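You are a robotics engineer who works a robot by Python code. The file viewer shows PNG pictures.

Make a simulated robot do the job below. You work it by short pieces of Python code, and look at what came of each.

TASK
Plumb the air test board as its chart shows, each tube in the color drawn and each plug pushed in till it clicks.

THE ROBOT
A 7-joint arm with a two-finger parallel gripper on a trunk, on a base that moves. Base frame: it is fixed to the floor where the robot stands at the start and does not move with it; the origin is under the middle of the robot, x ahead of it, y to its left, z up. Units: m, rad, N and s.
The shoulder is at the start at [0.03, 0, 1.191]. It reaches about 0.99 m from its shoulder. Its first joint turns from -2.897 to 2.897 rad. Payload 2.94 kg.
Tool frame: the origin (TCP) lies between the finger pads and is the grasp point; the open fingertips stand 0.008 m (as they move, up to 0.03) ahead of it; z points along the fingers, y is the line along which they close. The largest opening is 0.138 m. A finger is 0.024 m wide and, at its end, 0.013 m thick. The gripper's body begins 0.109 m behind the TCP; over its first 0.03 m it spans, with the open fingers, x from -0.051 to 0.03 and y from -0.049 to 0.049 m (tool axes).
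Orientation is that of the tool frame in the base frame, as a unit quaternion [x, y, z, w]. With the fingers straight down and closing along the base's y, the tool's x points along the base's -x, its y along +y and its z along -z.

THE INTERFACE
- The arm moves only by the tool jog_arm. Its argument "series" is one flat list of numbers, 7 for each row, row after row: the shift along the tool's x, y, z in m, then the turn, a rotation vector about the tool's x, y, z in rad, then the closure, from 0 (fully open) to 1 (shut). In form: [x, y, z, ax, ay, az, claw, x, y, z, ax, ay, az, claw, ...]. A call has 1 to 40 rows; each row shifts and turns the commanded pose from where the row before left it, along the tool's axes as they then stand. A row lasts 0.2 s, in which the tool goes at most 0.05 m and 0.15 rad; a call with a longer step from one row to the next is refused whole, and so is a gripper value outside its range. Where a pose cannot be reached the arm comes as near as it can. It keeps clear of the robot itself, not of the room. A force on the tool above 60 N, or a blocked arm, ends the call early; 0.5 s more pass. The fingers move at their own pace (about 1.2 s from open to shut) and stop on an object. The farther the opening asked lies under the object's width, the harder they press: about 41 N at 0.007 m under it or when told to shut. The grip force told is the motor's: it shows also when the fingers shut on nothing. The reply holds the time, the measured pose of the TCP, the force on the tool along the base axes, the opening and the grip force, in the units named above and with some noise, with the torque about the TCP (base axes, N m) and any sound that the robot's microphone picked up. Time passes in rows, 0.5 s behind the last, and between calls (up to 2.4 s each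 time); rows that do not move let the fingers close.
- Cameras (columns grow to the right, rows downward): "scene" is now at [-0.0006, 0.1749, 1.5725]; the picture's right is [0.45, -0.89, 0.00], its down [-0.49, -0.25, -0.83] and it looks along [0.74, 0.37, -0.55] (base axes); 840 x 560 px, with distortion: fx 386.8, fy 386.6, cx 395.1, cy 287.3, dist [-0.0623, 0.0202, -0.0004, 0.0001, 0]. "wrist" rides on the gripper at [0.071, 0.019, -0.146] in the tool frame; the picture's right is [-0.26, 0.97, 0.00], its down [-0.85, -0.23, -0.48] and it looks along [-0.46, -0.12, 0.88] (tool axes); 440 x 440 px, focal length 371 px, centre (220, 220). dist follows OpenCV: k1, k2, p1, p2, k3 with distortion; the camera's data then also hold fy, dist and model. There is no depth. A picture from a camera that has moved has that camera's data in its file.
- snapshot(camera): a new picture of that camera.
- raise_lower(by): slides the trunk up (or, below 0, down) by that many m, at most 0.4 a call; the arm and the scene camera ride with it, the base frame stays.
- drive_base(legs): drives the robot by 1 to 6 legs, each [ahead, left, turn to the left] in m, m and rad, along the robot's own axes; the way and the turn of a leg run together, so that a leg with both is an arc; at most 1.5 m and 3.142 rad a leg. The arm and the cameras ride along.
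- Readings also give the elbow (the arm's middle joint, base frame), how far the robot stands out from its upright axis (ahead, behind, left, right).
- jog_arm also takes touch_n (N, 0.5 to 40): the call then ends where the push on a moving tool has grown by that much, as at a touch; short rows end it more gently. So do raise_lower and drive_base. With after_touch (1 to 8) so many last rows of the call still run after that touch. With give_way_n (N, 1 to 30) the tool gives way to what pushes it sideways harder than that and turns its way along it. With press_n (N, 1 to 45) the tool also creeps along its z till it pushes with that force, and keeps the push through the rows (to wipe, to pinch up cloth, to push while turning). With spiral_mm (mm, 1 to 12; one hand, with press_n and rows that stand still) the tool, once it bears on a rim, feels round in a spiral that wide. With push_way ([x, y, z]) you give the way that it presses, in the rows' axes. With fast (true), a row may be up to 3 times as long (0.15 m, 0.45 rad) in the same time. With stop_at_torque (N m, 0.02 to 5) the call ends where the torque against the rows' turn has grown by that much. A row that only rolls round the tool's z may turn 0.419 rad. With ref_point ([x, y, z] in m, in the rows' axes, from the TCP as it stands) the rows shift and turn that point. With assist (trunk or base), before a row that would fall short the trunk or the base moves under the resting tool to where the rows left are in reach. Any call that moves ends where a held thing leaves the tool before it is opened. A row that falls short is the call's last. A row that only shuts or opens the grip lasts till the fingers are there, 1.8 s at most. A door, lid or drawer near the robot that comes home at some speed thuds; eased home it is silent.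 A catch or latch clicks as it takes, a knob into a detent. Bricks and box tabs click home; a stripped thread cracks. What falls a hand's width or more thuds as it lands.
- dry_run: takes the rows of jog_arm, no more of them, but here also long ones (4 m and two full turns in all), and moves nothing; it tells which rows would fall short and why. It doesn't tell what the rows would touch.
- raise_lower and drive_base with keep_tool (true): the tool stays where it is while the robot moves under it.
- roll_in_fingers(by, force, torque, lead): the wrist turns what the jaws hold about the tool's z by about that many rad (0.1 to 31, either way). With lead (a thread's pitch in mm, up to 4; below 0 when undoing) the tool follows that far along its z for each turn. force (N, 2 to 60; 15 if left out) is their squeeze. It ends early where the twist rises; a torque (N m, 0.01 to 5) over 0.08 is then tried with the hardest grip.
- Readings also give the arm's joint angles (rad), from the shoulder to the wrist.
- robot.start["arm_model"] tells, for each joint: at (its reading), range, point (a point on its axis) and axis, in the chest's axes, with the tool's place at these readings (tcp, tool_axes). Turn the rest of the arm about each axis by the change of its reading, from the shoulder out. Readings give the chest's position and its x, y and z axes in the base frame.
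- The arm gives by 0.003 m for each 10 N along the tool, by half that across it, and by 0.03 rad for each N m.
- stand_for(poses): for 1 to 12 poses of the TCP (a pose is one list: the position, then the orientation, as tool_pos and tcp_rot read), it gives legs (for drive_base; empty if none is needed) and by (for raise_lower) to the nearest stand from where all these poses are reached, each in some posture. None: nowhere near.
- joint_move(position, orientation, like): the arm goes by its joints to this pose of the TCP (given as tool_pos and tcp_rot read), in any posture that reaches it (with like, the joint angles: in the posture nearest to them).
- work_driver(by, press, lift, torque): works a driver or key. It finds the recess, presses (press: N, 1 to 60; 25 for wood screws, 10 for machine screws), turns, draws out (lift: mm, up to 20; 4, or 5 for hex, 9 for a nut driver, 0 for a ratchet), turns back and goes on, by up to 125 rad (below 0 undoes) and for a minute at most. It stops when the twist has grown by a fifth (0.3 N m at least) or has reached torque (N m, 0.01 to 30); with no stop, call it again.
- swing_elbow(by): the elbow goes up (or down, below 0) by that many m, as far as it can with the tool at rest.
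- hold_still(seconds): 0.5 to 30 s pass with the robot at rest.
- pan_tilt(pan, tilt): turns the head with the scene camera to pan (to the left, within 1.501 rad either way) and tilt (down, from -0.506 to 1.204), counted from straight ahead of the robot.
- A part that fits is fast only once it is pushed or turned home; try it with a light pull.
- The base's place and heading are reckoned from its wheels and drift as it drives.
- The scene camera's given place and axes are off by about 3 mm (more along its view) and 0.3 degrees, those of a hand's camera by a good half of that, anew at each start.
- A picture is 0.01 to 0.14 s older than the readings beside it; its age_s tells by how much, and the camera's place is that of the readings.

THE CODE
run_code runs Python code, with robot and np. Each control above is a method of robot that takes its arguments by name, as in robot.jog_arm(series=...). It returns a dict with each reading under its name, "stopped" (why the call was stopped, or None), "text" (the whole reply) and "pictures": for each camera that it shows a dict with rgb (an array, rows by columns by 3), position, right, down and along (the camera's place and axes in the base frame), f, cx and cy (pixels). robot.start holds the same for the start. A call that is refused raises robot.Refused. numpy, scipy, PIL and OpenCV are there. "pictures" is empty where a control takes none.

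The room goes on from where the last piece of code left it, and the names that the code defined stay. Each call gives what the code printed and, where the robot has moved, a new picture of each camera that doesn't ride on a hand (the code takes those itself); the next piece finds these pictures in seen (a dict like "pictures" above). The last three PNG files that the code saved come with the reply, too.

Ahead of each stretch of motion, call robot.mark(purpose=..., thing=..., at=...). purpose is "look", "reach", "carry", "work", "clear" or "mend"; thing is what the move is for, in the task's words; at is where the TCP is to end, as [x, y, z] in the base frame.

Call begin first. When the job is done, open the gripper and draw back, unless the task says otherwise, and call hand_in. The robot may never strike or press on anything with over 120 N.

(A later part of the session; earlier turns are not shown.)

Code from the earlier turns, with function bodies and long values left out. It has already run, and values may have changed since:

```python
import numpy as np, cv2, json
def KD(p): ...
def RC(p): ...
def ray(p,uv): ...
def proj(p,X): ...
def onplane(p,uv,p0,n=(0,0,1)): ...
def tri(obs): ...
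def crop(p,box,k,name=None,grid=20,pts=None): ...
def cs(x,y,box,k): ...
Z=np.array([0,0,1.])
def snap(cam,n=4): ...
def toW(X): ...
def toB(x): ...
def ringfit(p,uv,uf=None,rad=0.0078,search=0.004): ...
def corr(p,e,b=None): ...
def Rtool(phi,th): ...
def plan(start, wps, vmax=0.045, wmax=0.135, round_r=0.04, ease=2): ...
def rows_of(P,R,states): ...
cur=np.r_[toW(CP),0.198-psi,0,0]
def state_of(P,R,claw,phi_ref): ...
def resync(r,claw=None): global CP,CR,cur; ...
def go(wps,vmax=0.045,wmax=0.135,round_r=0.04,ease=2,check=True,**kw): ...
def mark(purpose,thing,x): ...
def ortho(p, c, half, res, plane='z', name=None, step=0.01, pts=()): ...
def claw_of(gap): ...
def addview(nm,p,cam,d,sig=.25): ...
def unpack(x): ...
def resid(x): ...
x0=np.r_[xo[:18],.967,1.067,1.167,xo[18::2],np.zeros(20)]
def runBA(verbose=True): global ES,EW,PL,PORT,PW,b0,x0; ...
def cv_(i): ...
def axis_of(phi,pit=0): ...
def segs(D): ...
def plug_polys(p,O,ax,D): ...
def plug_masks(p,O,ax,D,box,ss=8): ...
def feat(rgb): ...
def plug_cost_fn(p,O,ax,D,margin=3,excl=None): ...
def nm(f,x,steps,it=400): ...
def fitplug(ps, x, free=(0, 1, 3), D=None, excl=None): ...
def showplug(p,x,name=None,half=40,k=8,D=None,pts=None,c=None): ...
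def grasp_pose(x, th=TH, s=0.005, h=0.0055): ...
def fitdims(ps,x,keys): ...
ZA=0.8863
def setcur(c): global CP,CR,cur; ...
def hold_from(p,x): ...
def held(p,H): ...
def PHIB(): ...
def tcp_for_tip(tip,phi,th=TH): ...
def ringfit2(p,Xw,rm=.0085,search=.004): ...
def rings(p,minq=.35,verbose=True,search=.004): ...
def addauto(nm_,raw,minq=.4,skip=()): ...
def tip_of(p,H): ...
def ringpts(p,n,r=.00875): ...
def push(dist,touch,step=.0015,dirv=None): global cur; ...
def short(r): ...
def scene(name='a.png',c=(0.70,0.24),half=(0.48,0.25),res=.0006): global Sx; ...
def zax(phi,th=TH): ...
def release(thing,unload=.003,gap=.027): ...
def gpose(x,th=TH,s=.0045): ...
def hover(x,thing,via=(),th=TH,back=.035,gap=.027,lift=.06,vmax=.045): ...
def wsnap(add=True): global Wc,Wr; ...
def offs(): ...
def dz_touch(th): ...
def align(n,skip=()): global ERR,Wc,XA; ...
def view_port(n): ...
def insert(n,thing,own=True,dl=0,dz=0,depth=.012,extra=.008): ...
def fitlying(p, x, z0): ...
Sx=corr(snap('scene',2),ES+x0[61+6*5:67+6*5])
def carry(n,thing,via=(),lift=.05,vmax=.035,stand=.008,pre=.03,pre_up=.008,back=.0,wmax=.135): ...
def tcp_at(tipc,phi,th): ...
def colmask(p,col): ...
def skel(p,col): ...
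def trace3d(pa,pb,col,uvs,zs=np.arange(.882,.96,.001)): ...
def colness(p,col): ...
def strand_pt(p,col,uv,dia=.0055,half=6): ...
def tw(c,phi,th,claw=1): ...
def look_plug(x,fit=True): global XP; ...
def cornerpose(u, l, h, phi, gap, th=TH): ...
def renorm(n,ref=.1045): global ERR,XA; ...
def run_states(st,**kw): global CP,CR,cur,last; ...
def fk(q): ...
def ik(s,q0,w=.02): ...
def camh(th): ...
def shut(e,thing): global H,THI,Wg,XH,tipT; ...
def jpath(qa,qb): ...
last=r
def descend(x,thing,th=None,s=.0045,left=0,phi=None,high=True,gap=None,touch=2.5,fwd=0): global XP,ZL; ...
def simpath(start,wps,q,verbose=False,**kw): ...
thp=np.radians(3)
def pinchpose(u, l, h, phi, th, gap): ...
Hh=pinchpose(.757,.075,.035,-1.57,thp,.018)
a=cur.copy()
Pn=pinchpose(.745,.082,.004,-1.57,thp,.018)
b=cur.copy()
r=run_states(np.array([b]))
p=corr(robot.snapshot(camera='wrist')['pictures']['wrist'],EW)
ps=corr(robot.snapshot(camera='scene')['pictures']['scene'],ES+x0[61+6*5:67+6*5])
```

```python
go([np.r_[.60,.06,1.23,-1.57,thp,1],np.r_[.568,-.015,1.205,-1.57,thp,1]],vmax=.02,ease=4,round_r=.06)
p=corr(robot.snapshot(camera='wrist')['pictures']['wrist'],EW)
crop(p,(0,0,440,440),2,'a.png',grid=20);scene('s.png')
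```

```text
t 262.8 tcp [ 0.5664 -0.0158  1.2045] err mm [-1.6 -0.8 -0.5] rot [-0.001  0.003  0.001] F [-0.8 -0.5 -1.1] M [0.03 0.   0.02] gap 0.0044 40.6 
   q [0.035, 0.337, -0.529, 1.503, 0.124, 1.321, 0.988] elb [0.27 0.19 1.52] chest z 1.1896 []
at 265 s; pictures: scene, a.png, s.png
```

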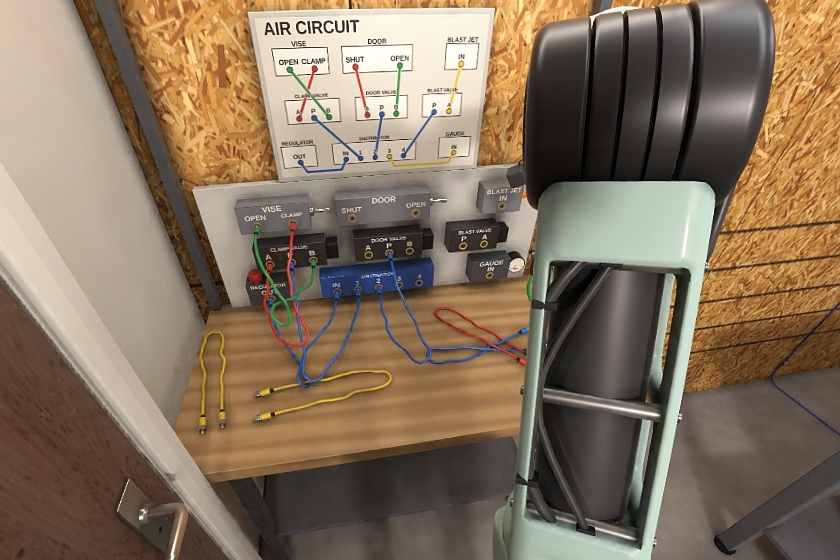

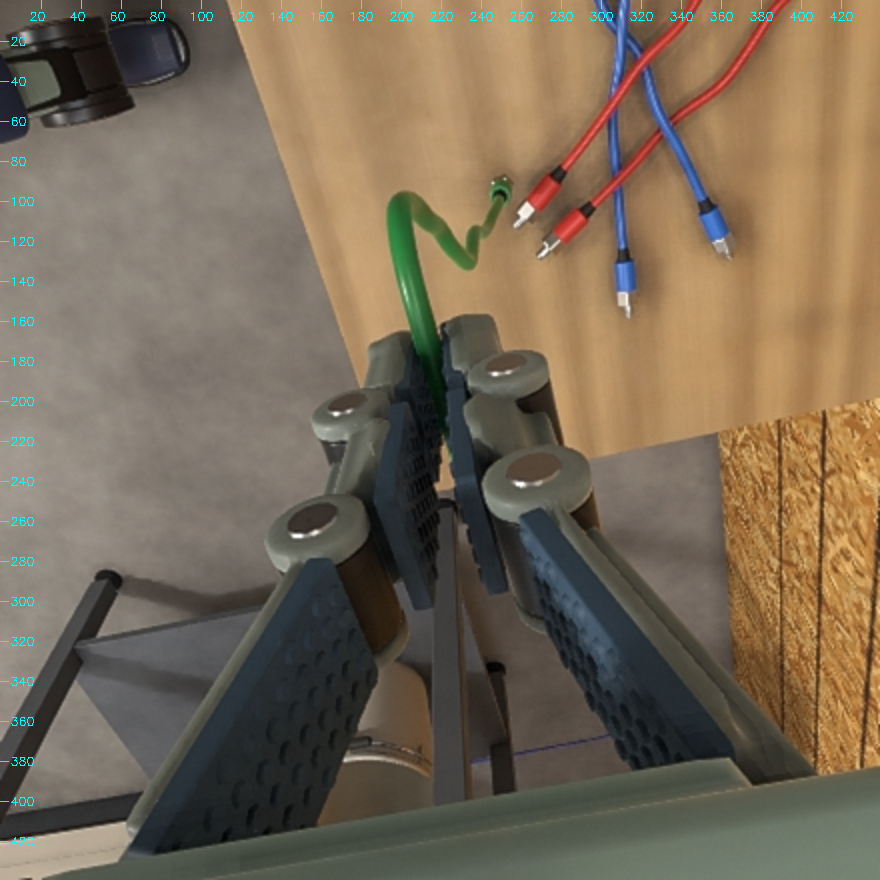

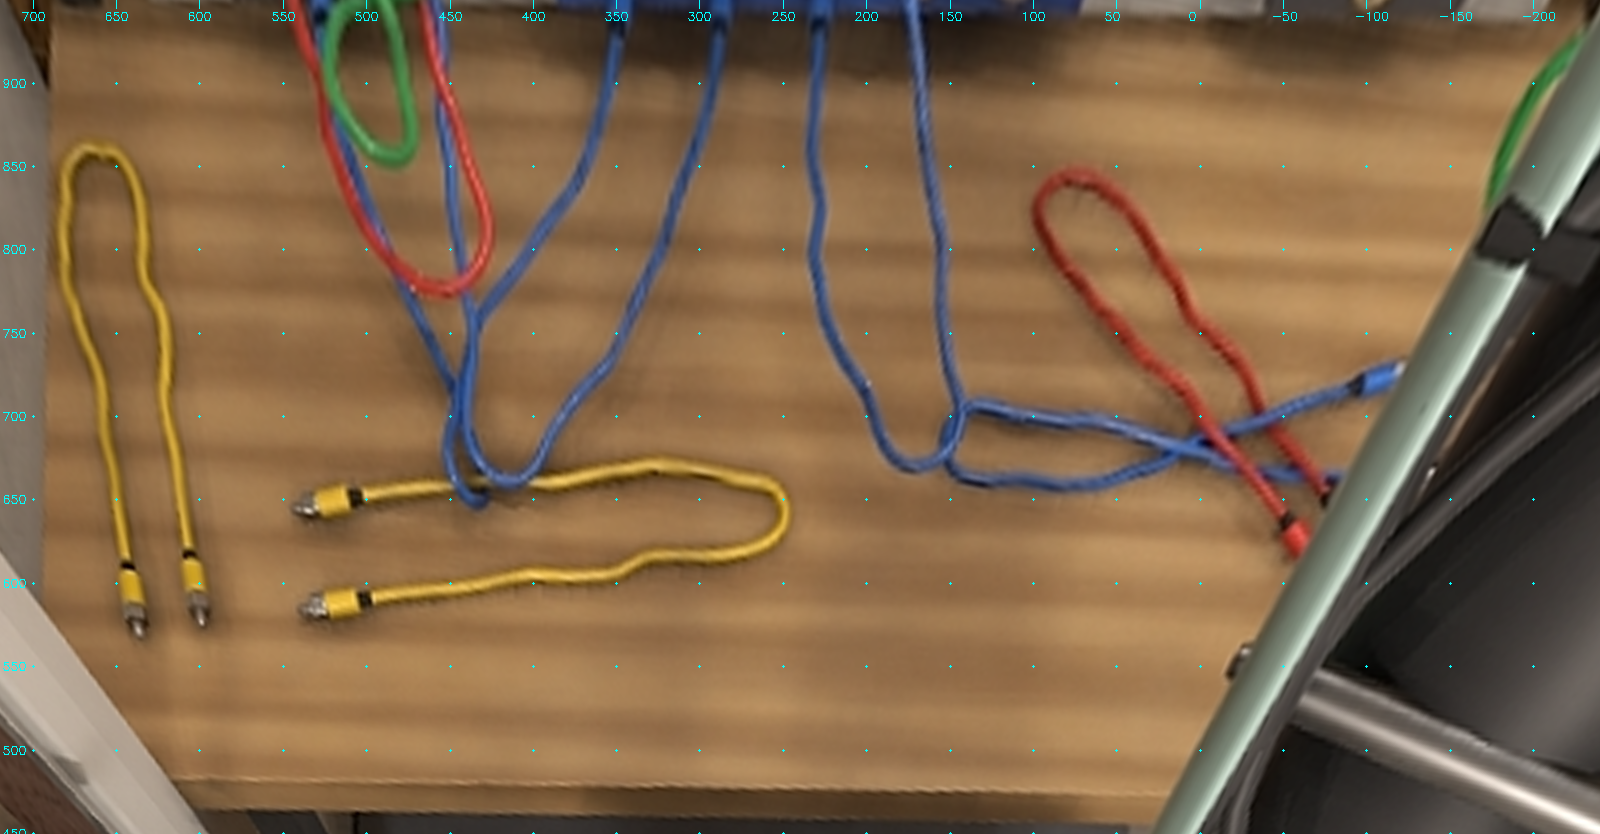

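```python
go([np.r_[.56,.005,1.165,-1.57,thp,1],np.r_[.558,.13,1.075,-1.57,thp,1],np.r_[.555,.235,.965,-1.57,thp,1],np.r_[.53,.255,.92,-1.57,thp,1]],vmax=.022,ease=3,round_r=.04)
p=corr(robot.snapshot(camera='wrist')['pictures']['wrist'],EW)
crop(p,(0,0,440,440),2,'a.png',grid=20);scene('s.png')
```

```text
t 270.1 tcp [0.528  0.2544 0.9166] err mm [-2.  -0.6 -3.4] rot [-0.005  0.     0.001] F [-0.8  0.8 -0.8] M [ 0.02 -0.01 -0.03] gap 0.0044 40.6 
   q [-0.435, 0.552, -0.328, 2.128, 0.237, 0.508, 1.497] elb [0.33 0.29 1.48] chest z 1.1892 []
at 270 s; pictures: scene, a.png, s.png
```

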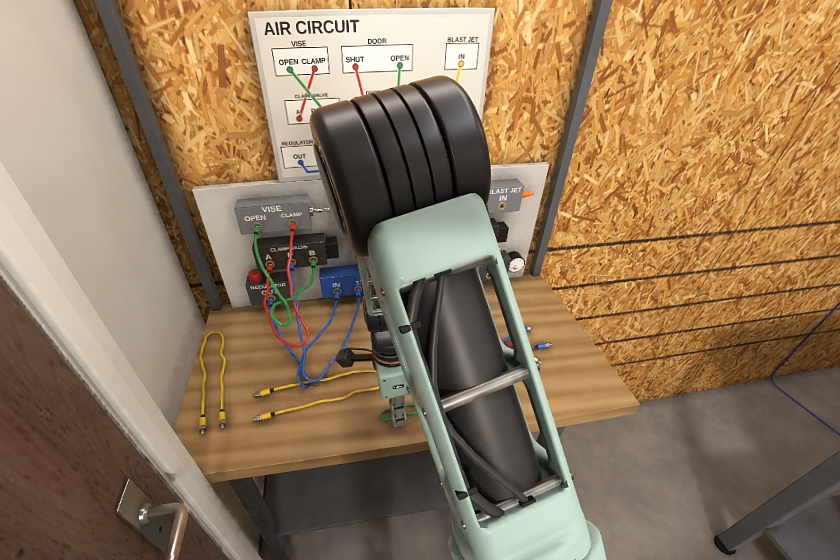

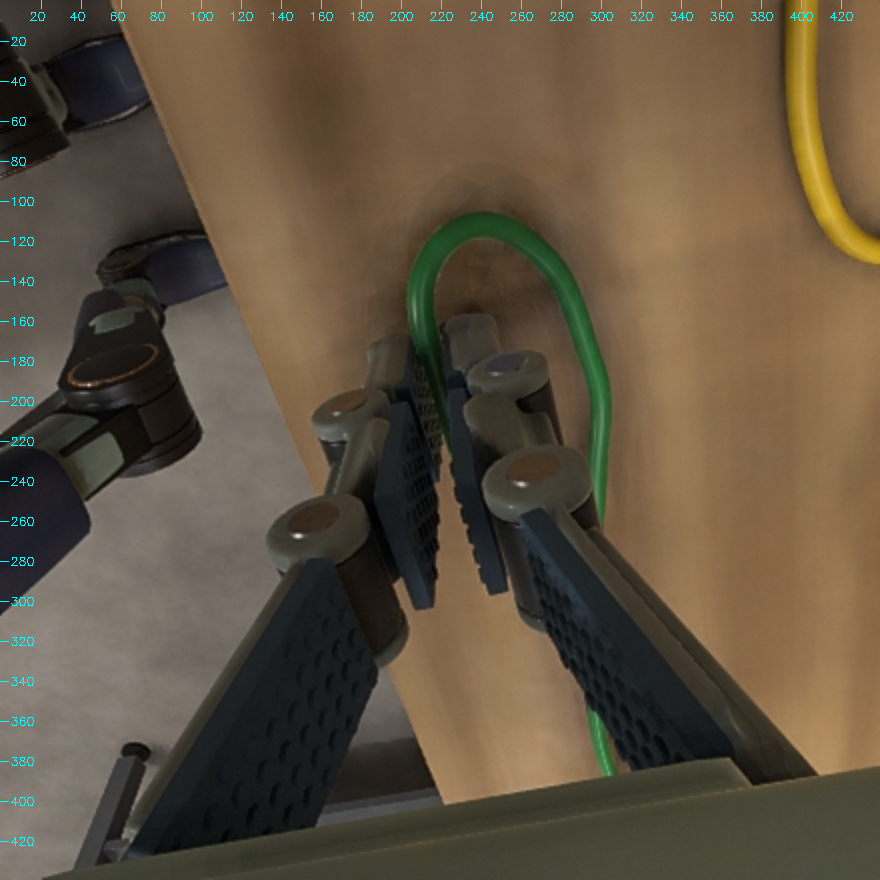

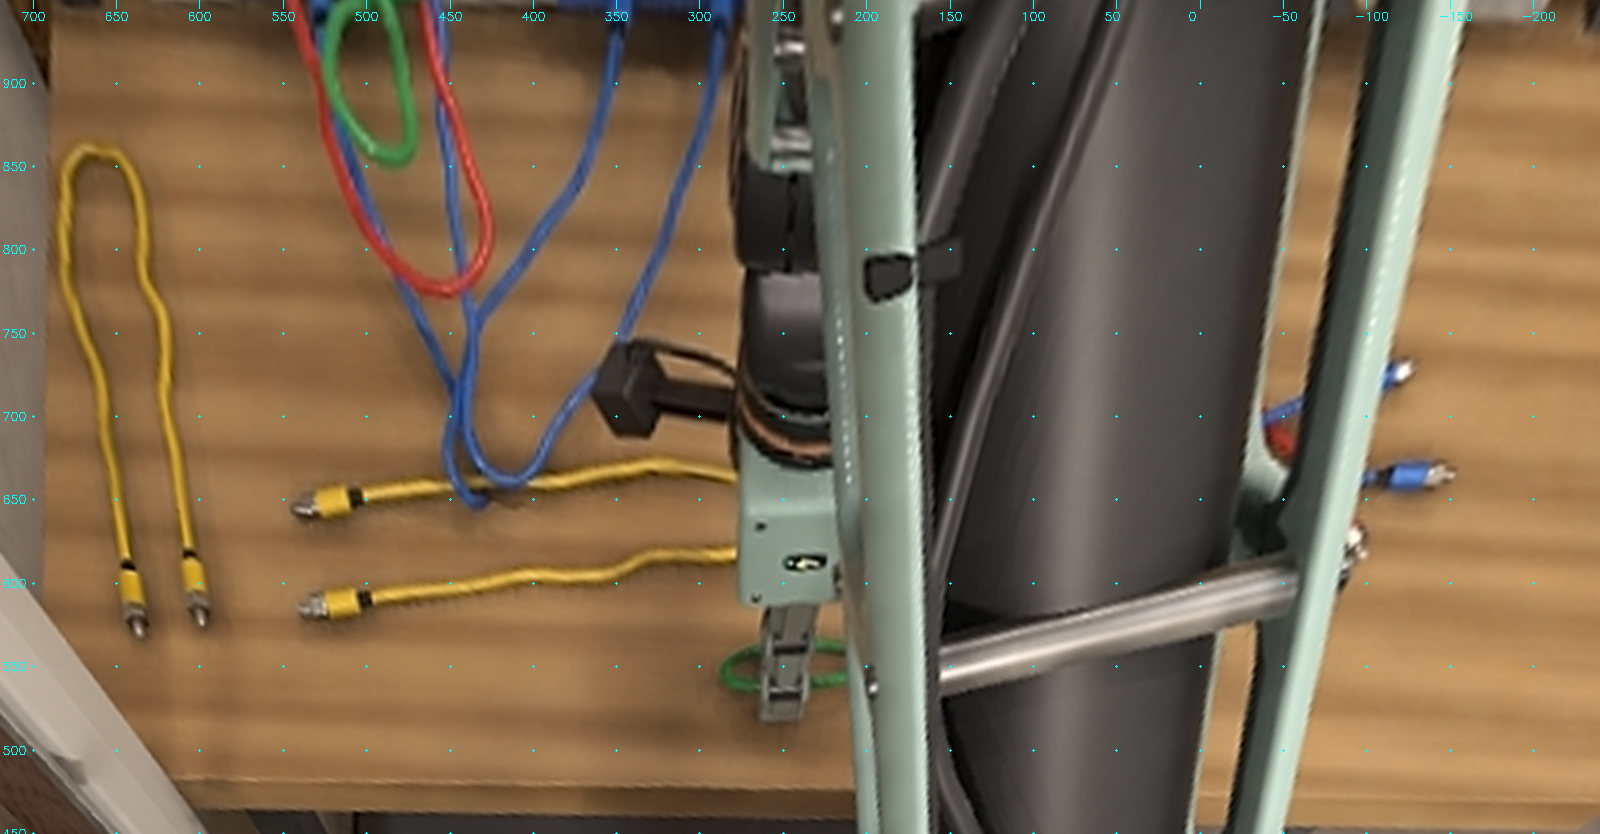

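```python
a=cur.copy();a[5]=claw_of(.016);mark('clear','green tube',a[:3]+Z*.05)
run_states(np.array([a,a]))
XP=hover(np.array([.632,-.054,ZA,-2.58,0]),'red plug',via=[[.60,.08,1.02,-2.05,.35]],gap=.022,lift=.05)
ortho(Wc,[.63,-.04,ZA],(.09,.06),.00012,name='c.png')
```

```text
t 271.0 tcp [0.528  0.2544 0.9166] err mm [-2.  -0.6 -3.4] rot [-0.004  0.003  0.001] F [ 0.5  0.1 -0.7] M [ 0.01 -0.02  0.  ] gap 0.0153 0.0 
   q [-0.435, 0.552, -0.328, 2.128, 0.237, 0.51, 1.496] elb [0.33 0.29 1.48] chest z 1.1892 ['mean force: [-0.06, -0.08, -0.32]']
t 274.2 tcp [ 0.6491 -0.0412  0.9378] err mm [-2.4  0.6 -1.5] rot [ 0.    -0.001  0.005] F [ 0.6  0.4 -0.8] M [ 0.01 -0.01  0.01] gap 0.0218 0.0 
   q [-0.023, 1.286, -0.7, 0.852, 0.187, 1.508, 2.157] elb [0.48 0.19 1.26] chest z 1.1892 []
plug [ 0.6301 -0.0524  0.8902 -2.4665 -0.1385] cost 0.56 moved mm [-1.9  1.6]
at 274 s; pictures: scene, b.png, a.png, c.png
```

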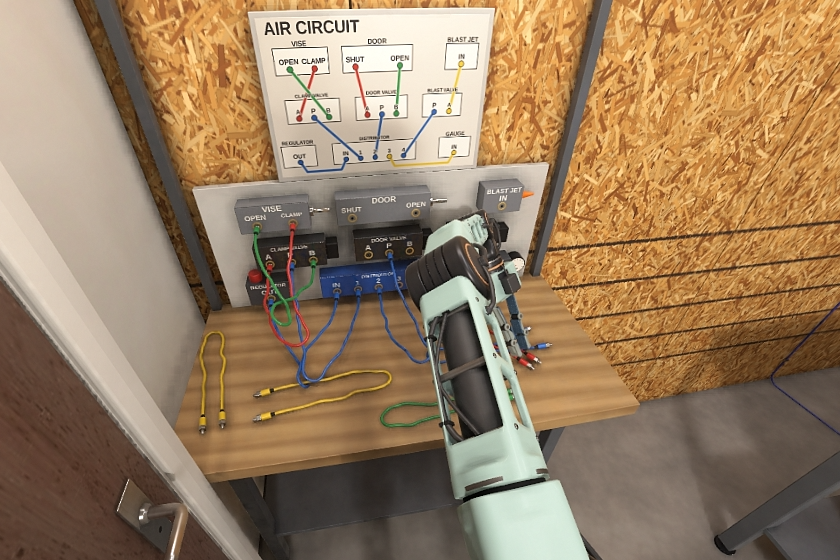

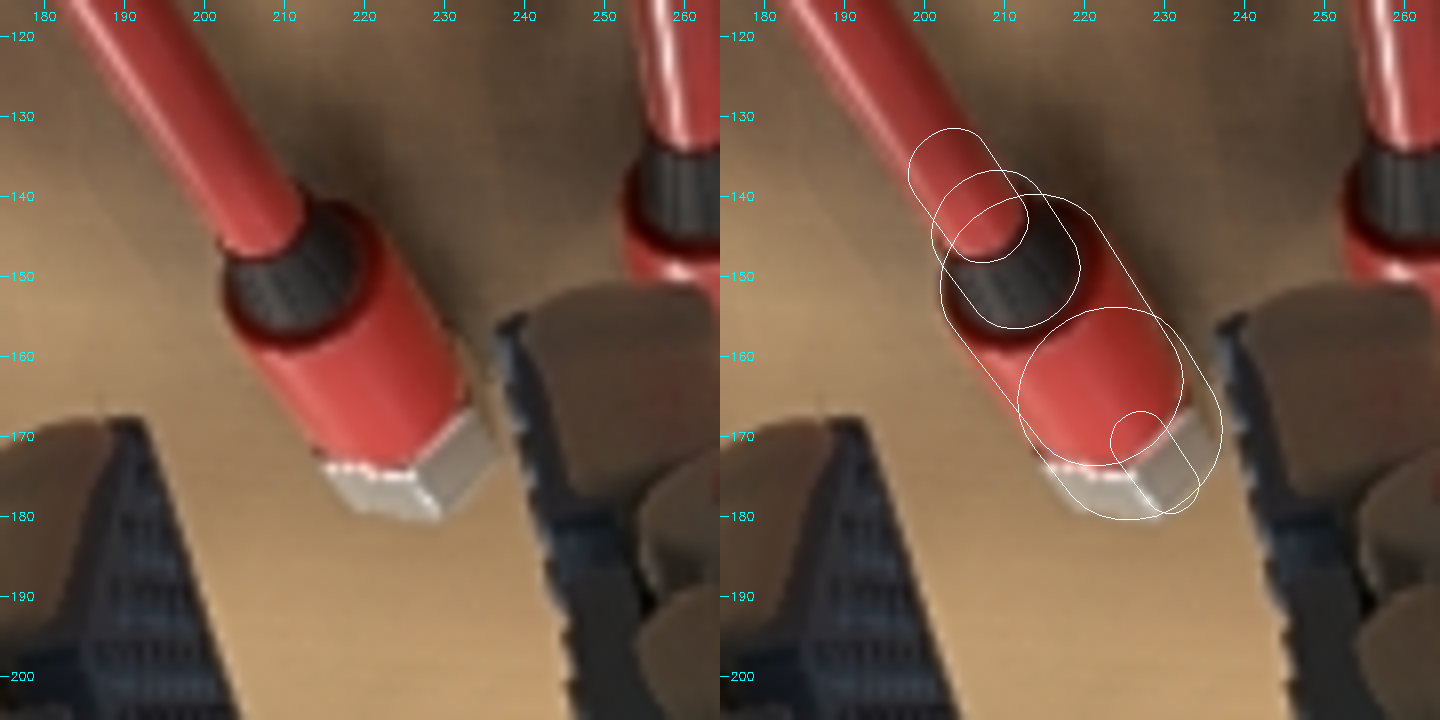

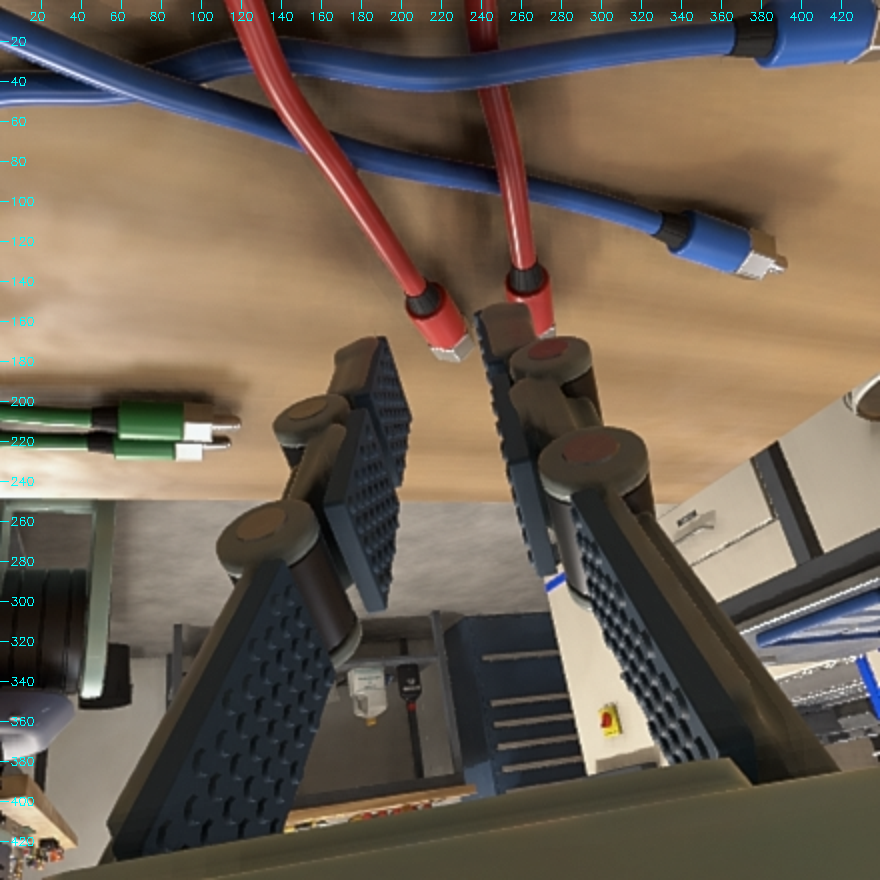

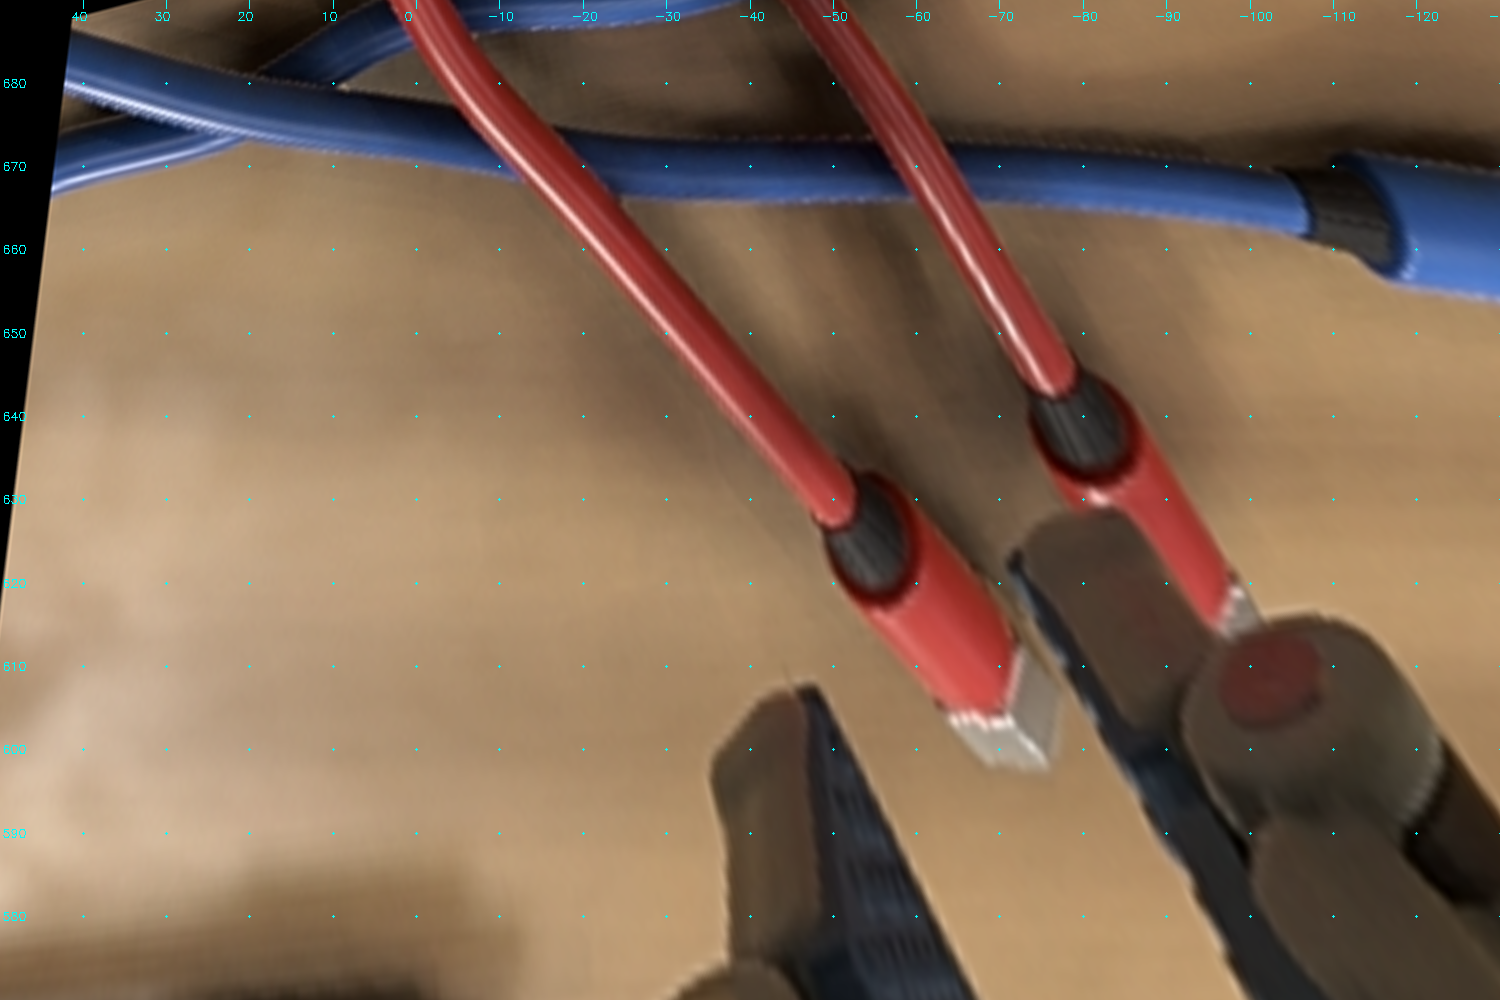

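```python
ok,e=descend(XP,'red plug',gap=.022,left=-.0025,high=False)
print(ok,e)
if ok: okg=shut(e,'red plug');print(okg,THI)
```

```text
t 277.6 tcp [ 0.6316 -0.0503  0.9101] err mm [-1.5 -1.1  2.9] rot [ 0.003  0.001 -0.004] F [-0.1 -0.5  0.9] M [-0.02  0.02  0.02] gap 0.0218 0.0 
   q [-0.075, 1.253, -0.695, 1.044, 0.157, 1.323, 2.079] elb [0.48 0.21 1.28] chest z 1.1892 ['stopped in row 14: the force on the tool changed by as much as was asked; the commanded pose now lies on the r']
   touch True plug axis z by touch 0.8856
   plug [ 0.629  -0.053   0.8883 -2.4587 -0.1293] cost 0.62 want shift (along,left) mm [0.9 0.5] yaw diff 0.008
True [0.0009 0.0005]
t 278.5 tcp [ 0.6323 -0.0506  0.912 ] err mm [-1.7  0.3  0.1] rot [ 0.003  0.001 -0.004] F [-0.1 -0.1  0. ] M [ 0.02 -0.01 -0.01] gap 0.0123 40.5 
   q [-0.073, 1.255, -0.695, 1.037, 0.157, 1.326, 2.079] elb [0.47 0.21 1.28] chest z 1.1892 []
   z by camera 0.8892, by touch 0.8883
   held [ 0.6264 -0.0521  0.8892 -2.4665 -0.1293] cost 0.96 free pitch -0.092 tip in tool [-0.0197 -0.0022  0.0476]
True 0.7401876015110229
at 279 s; pictures: scene, b.png, a.png, c.png
```

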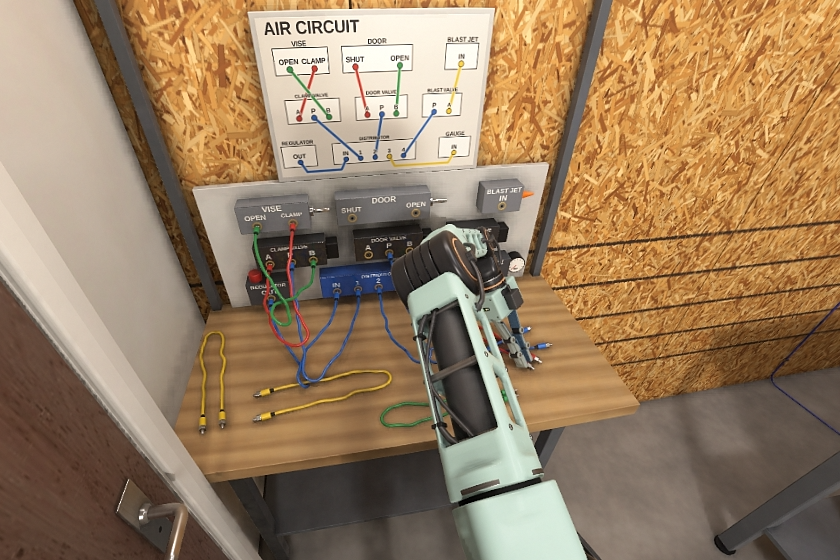

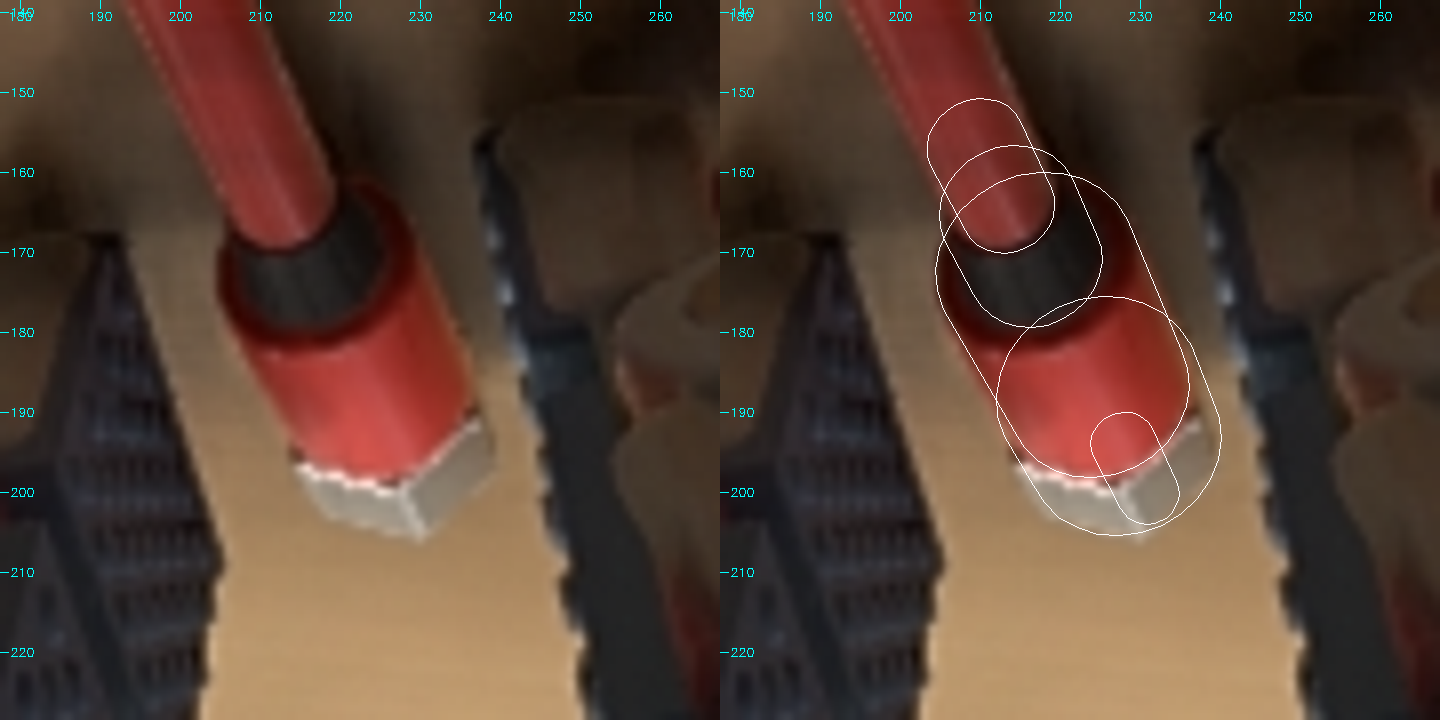

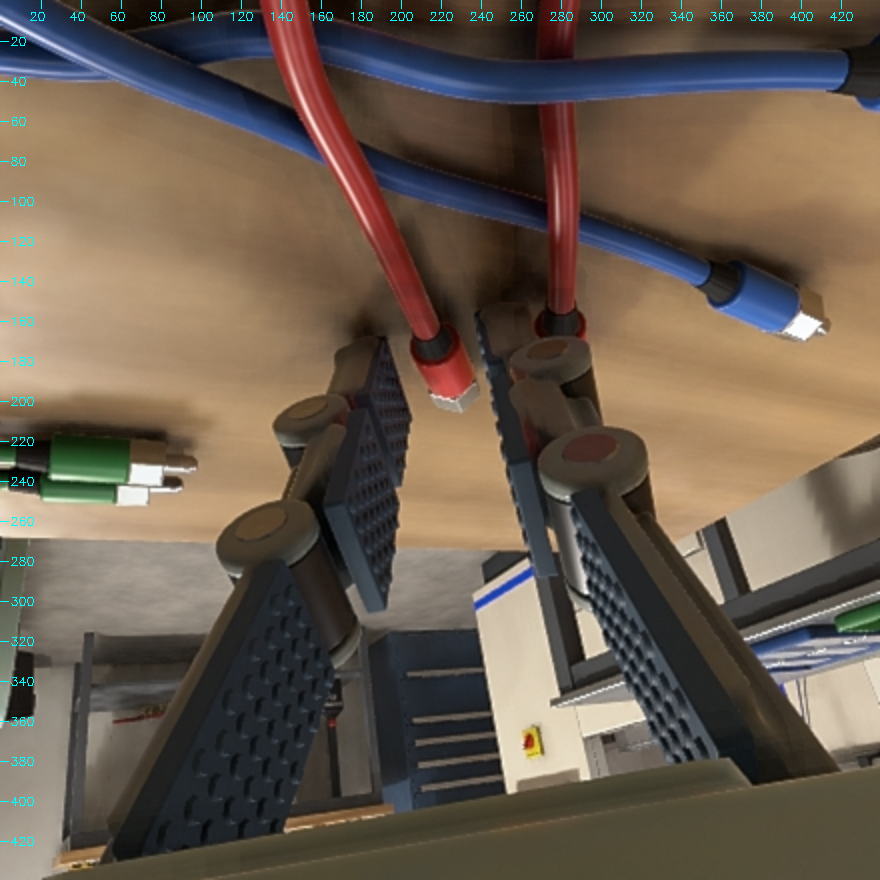

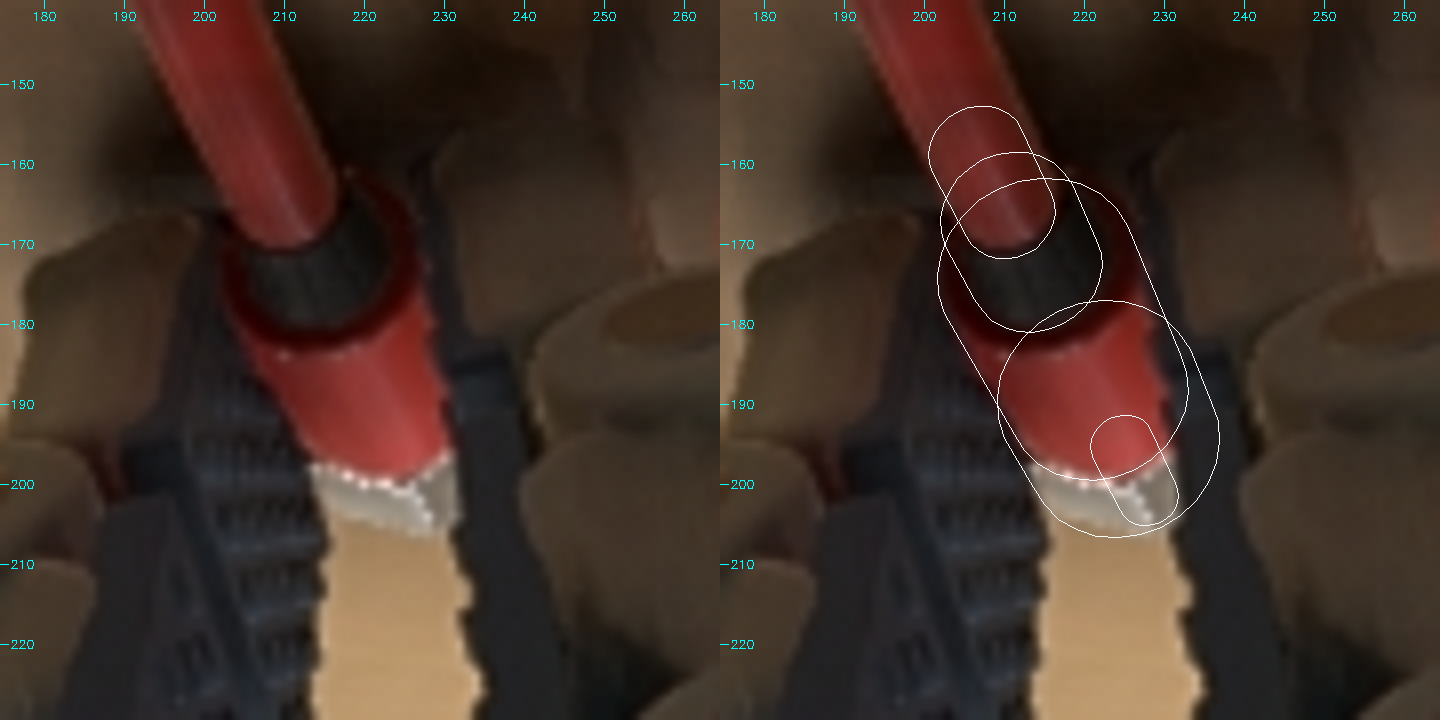

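```python
mark('carry','red tube to door valve A',[.85,.2566,1.065])
wps=[np.r_[cur[:3]+Z*.05,cur[3:]],np.r_[.68,.0,1.10,-1.9,.55,1],np.r_[.745,.17,1.26,-1.0,.55,1],np.r_[.75,.33,1.28,-.3,.6,1]]
simpath(cur,wps,np.array(last['joint angles']))
go(wps,vmax=.035,ease=3,round_r=.06)
scene('s.png')
```

```text
rows 20 worst err 0.000 qmin [-0.6   0.35 -0.72  1.03 -0.27  0.94  0.68] qmax [-0.07  1.24 -0.35  1.38  0.15  1.37  2.07]
t 283.2 tcp [0.7497 0.3305 1.2782] err mm [-0.3  0.5 -1.8] rot [0.    0.    0.006] F [-0.2 -0.6 -1.2] M [0.01 0.03 0.04] gap 0.0123 40.8 
   q [-0.604, 0.344, -0.351, 1.384, -0.248, 0.935, 0.679] elb [0.26 0.29 1.52] chest z 1.1892 []
at 284 s; pictures: scene, s.png
```

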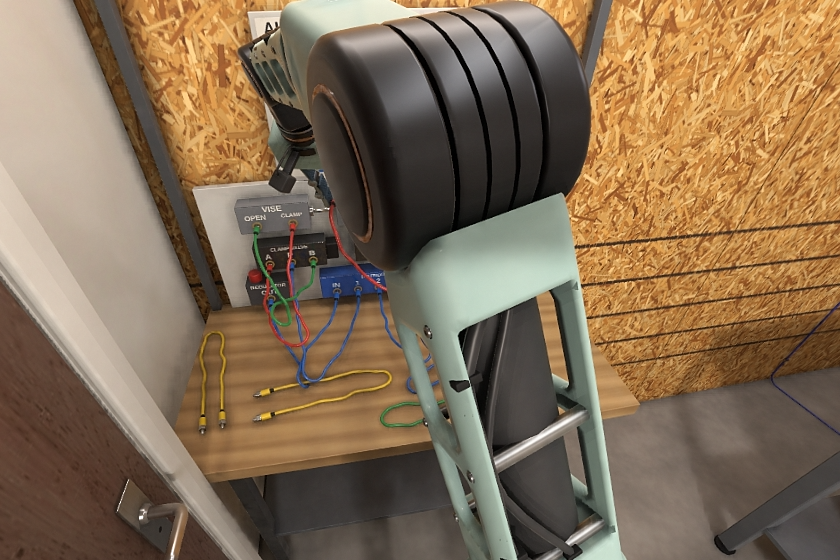

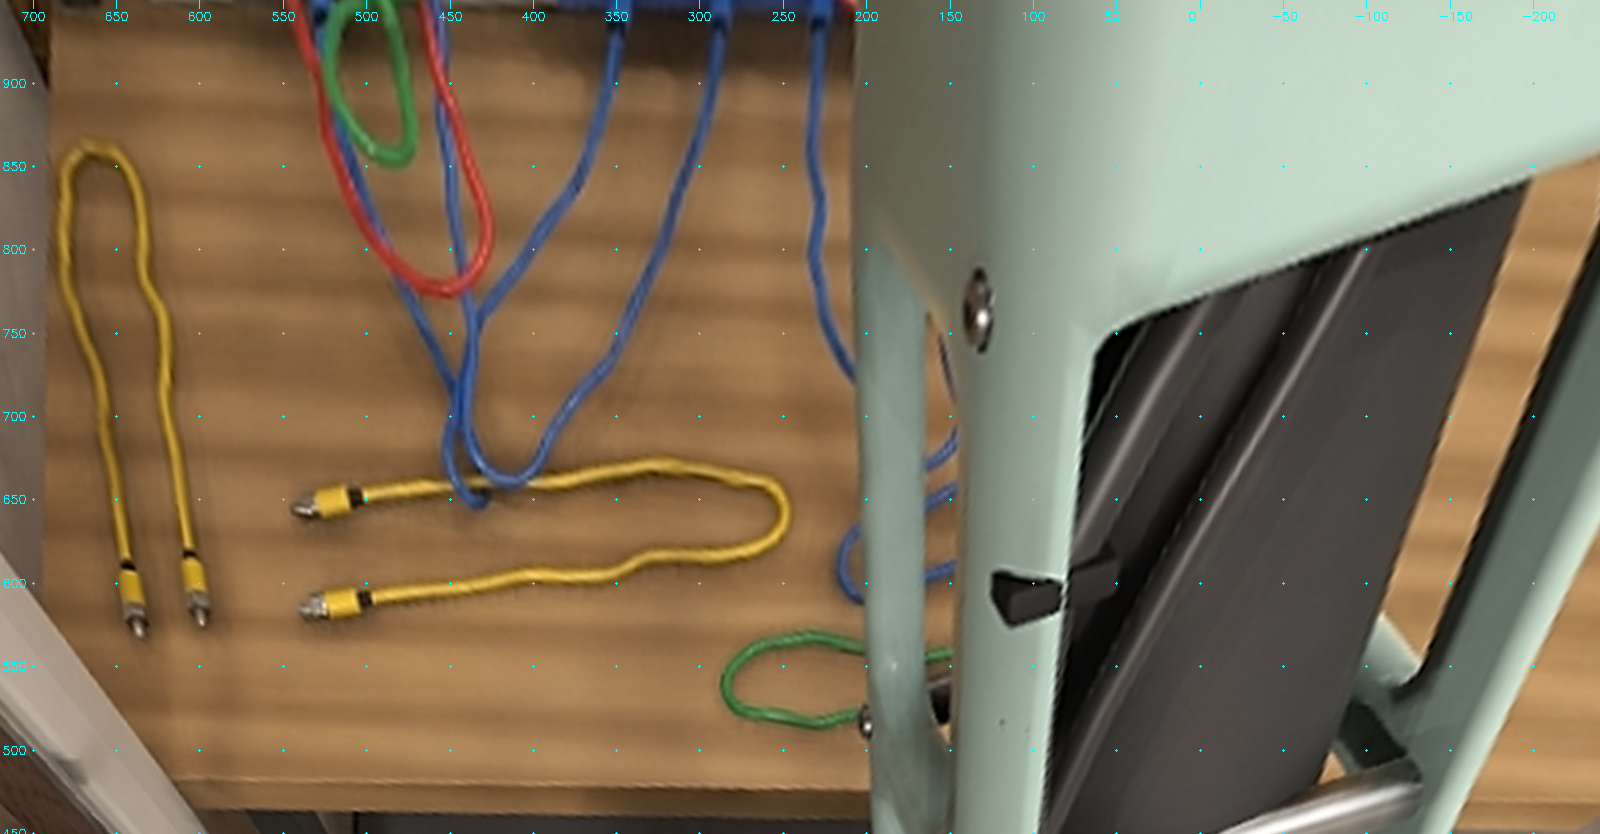

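```python
wsnap();crop(Wc,(0,0,440,440),2,'a.png');crop(Sx,(300,180,640,440),4,'b.png',grid=20)
```

```text
at 284 s; pictures: a.png, b.png
```

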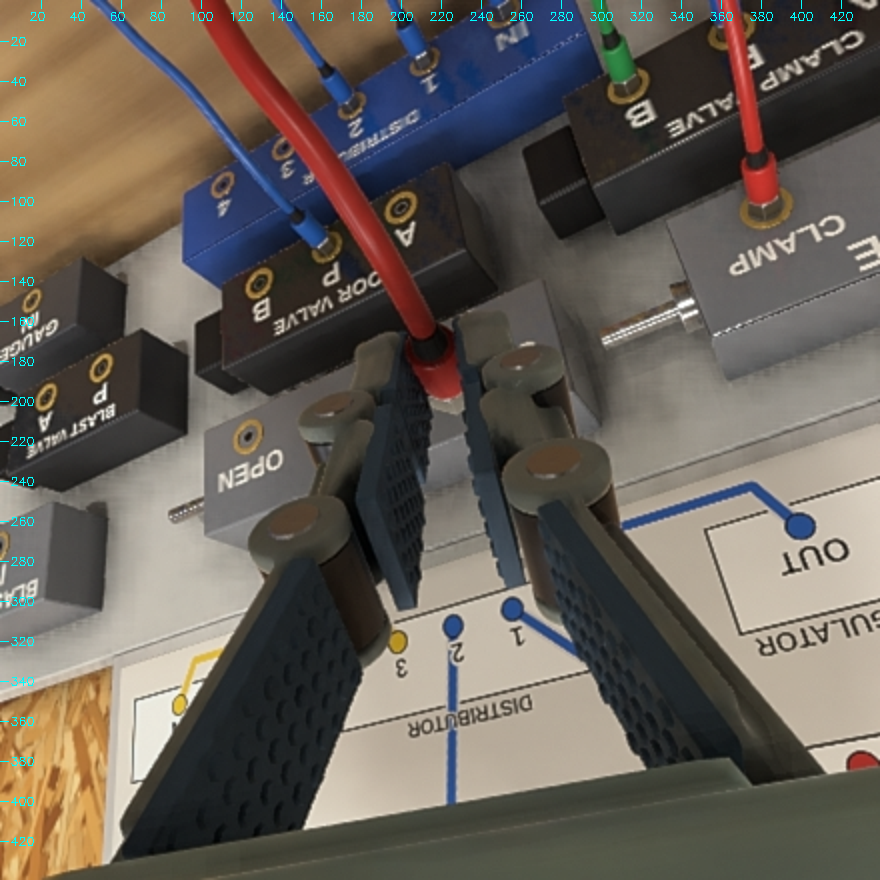

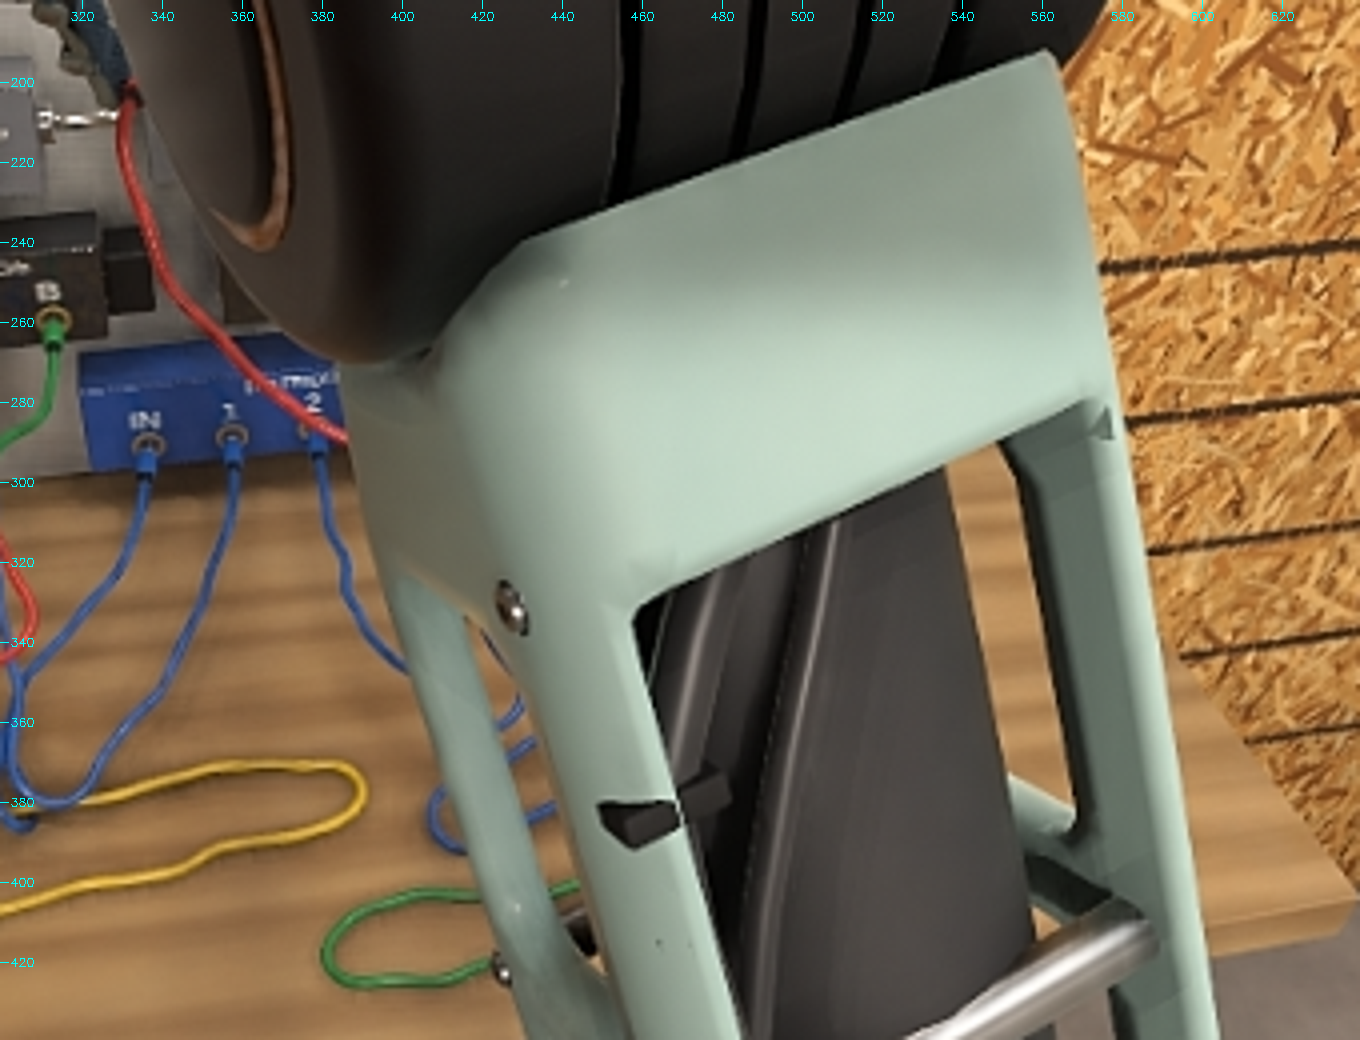

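```python
carry('DA','red tube to door valve A',via=[[.735,.32,1.13,-.1],[.77,.275,1.085,0.0]],lift=0,vmax=.03)
scene('s.png')
```

```text
t 287.1 tcp [0.8486 0.2562 1.0606] err mm [-1.9 -0.3 -2.6] rot [0.001 0.002 0.006] F [ 0.5 -0.9 -1.4] M [-0.03 -0.01  0.02] gap 0.0123 41.3 
   q [-0.096, 0.648, 0.002, 1.604, -0.387, 0.166, 0.452] elb [0.37 0.23 1.46] chest z 1.1892 []
   ring DB d(l,z) mm [ 0.8 -0.3] q 1.00 r 8.79 w 4.64
   ring IN d(l,z) mm [ 0.2 -0. ] q 0.35 r 8.98 w 3.70
   ring D3 d(l,z) mm [0.7 0.2] q 1.00 r 8.82 w 3.97
   ring D4 d(l,z) mm [0.9 0.2] q 1.00 r 8.85 w 3.93
rms 0.32 ew [-0.001   0.0004  0.0022 -0.0004  0.0031 -0.0007] 
plane [ 0.9044  0.0159 -0.001 ] [0.0009 0.0016 0.0019] rows [0.9346 1.0397 1.1446] [0.0015 0.0014 0.0014]
   own ring d(l,z) [-0.3  0. ] q 0.28 r 8.76
   port-tip (ahead,left,up) mm [11.3  1.8 -0.2] yaw,pitch [ 0.01  -0.001] | refit in hand d [ 0.   0.2 -0.4] 0.021 cost 0.70
at 287 s; pictures: scene, b.png, a.png, s.png
```

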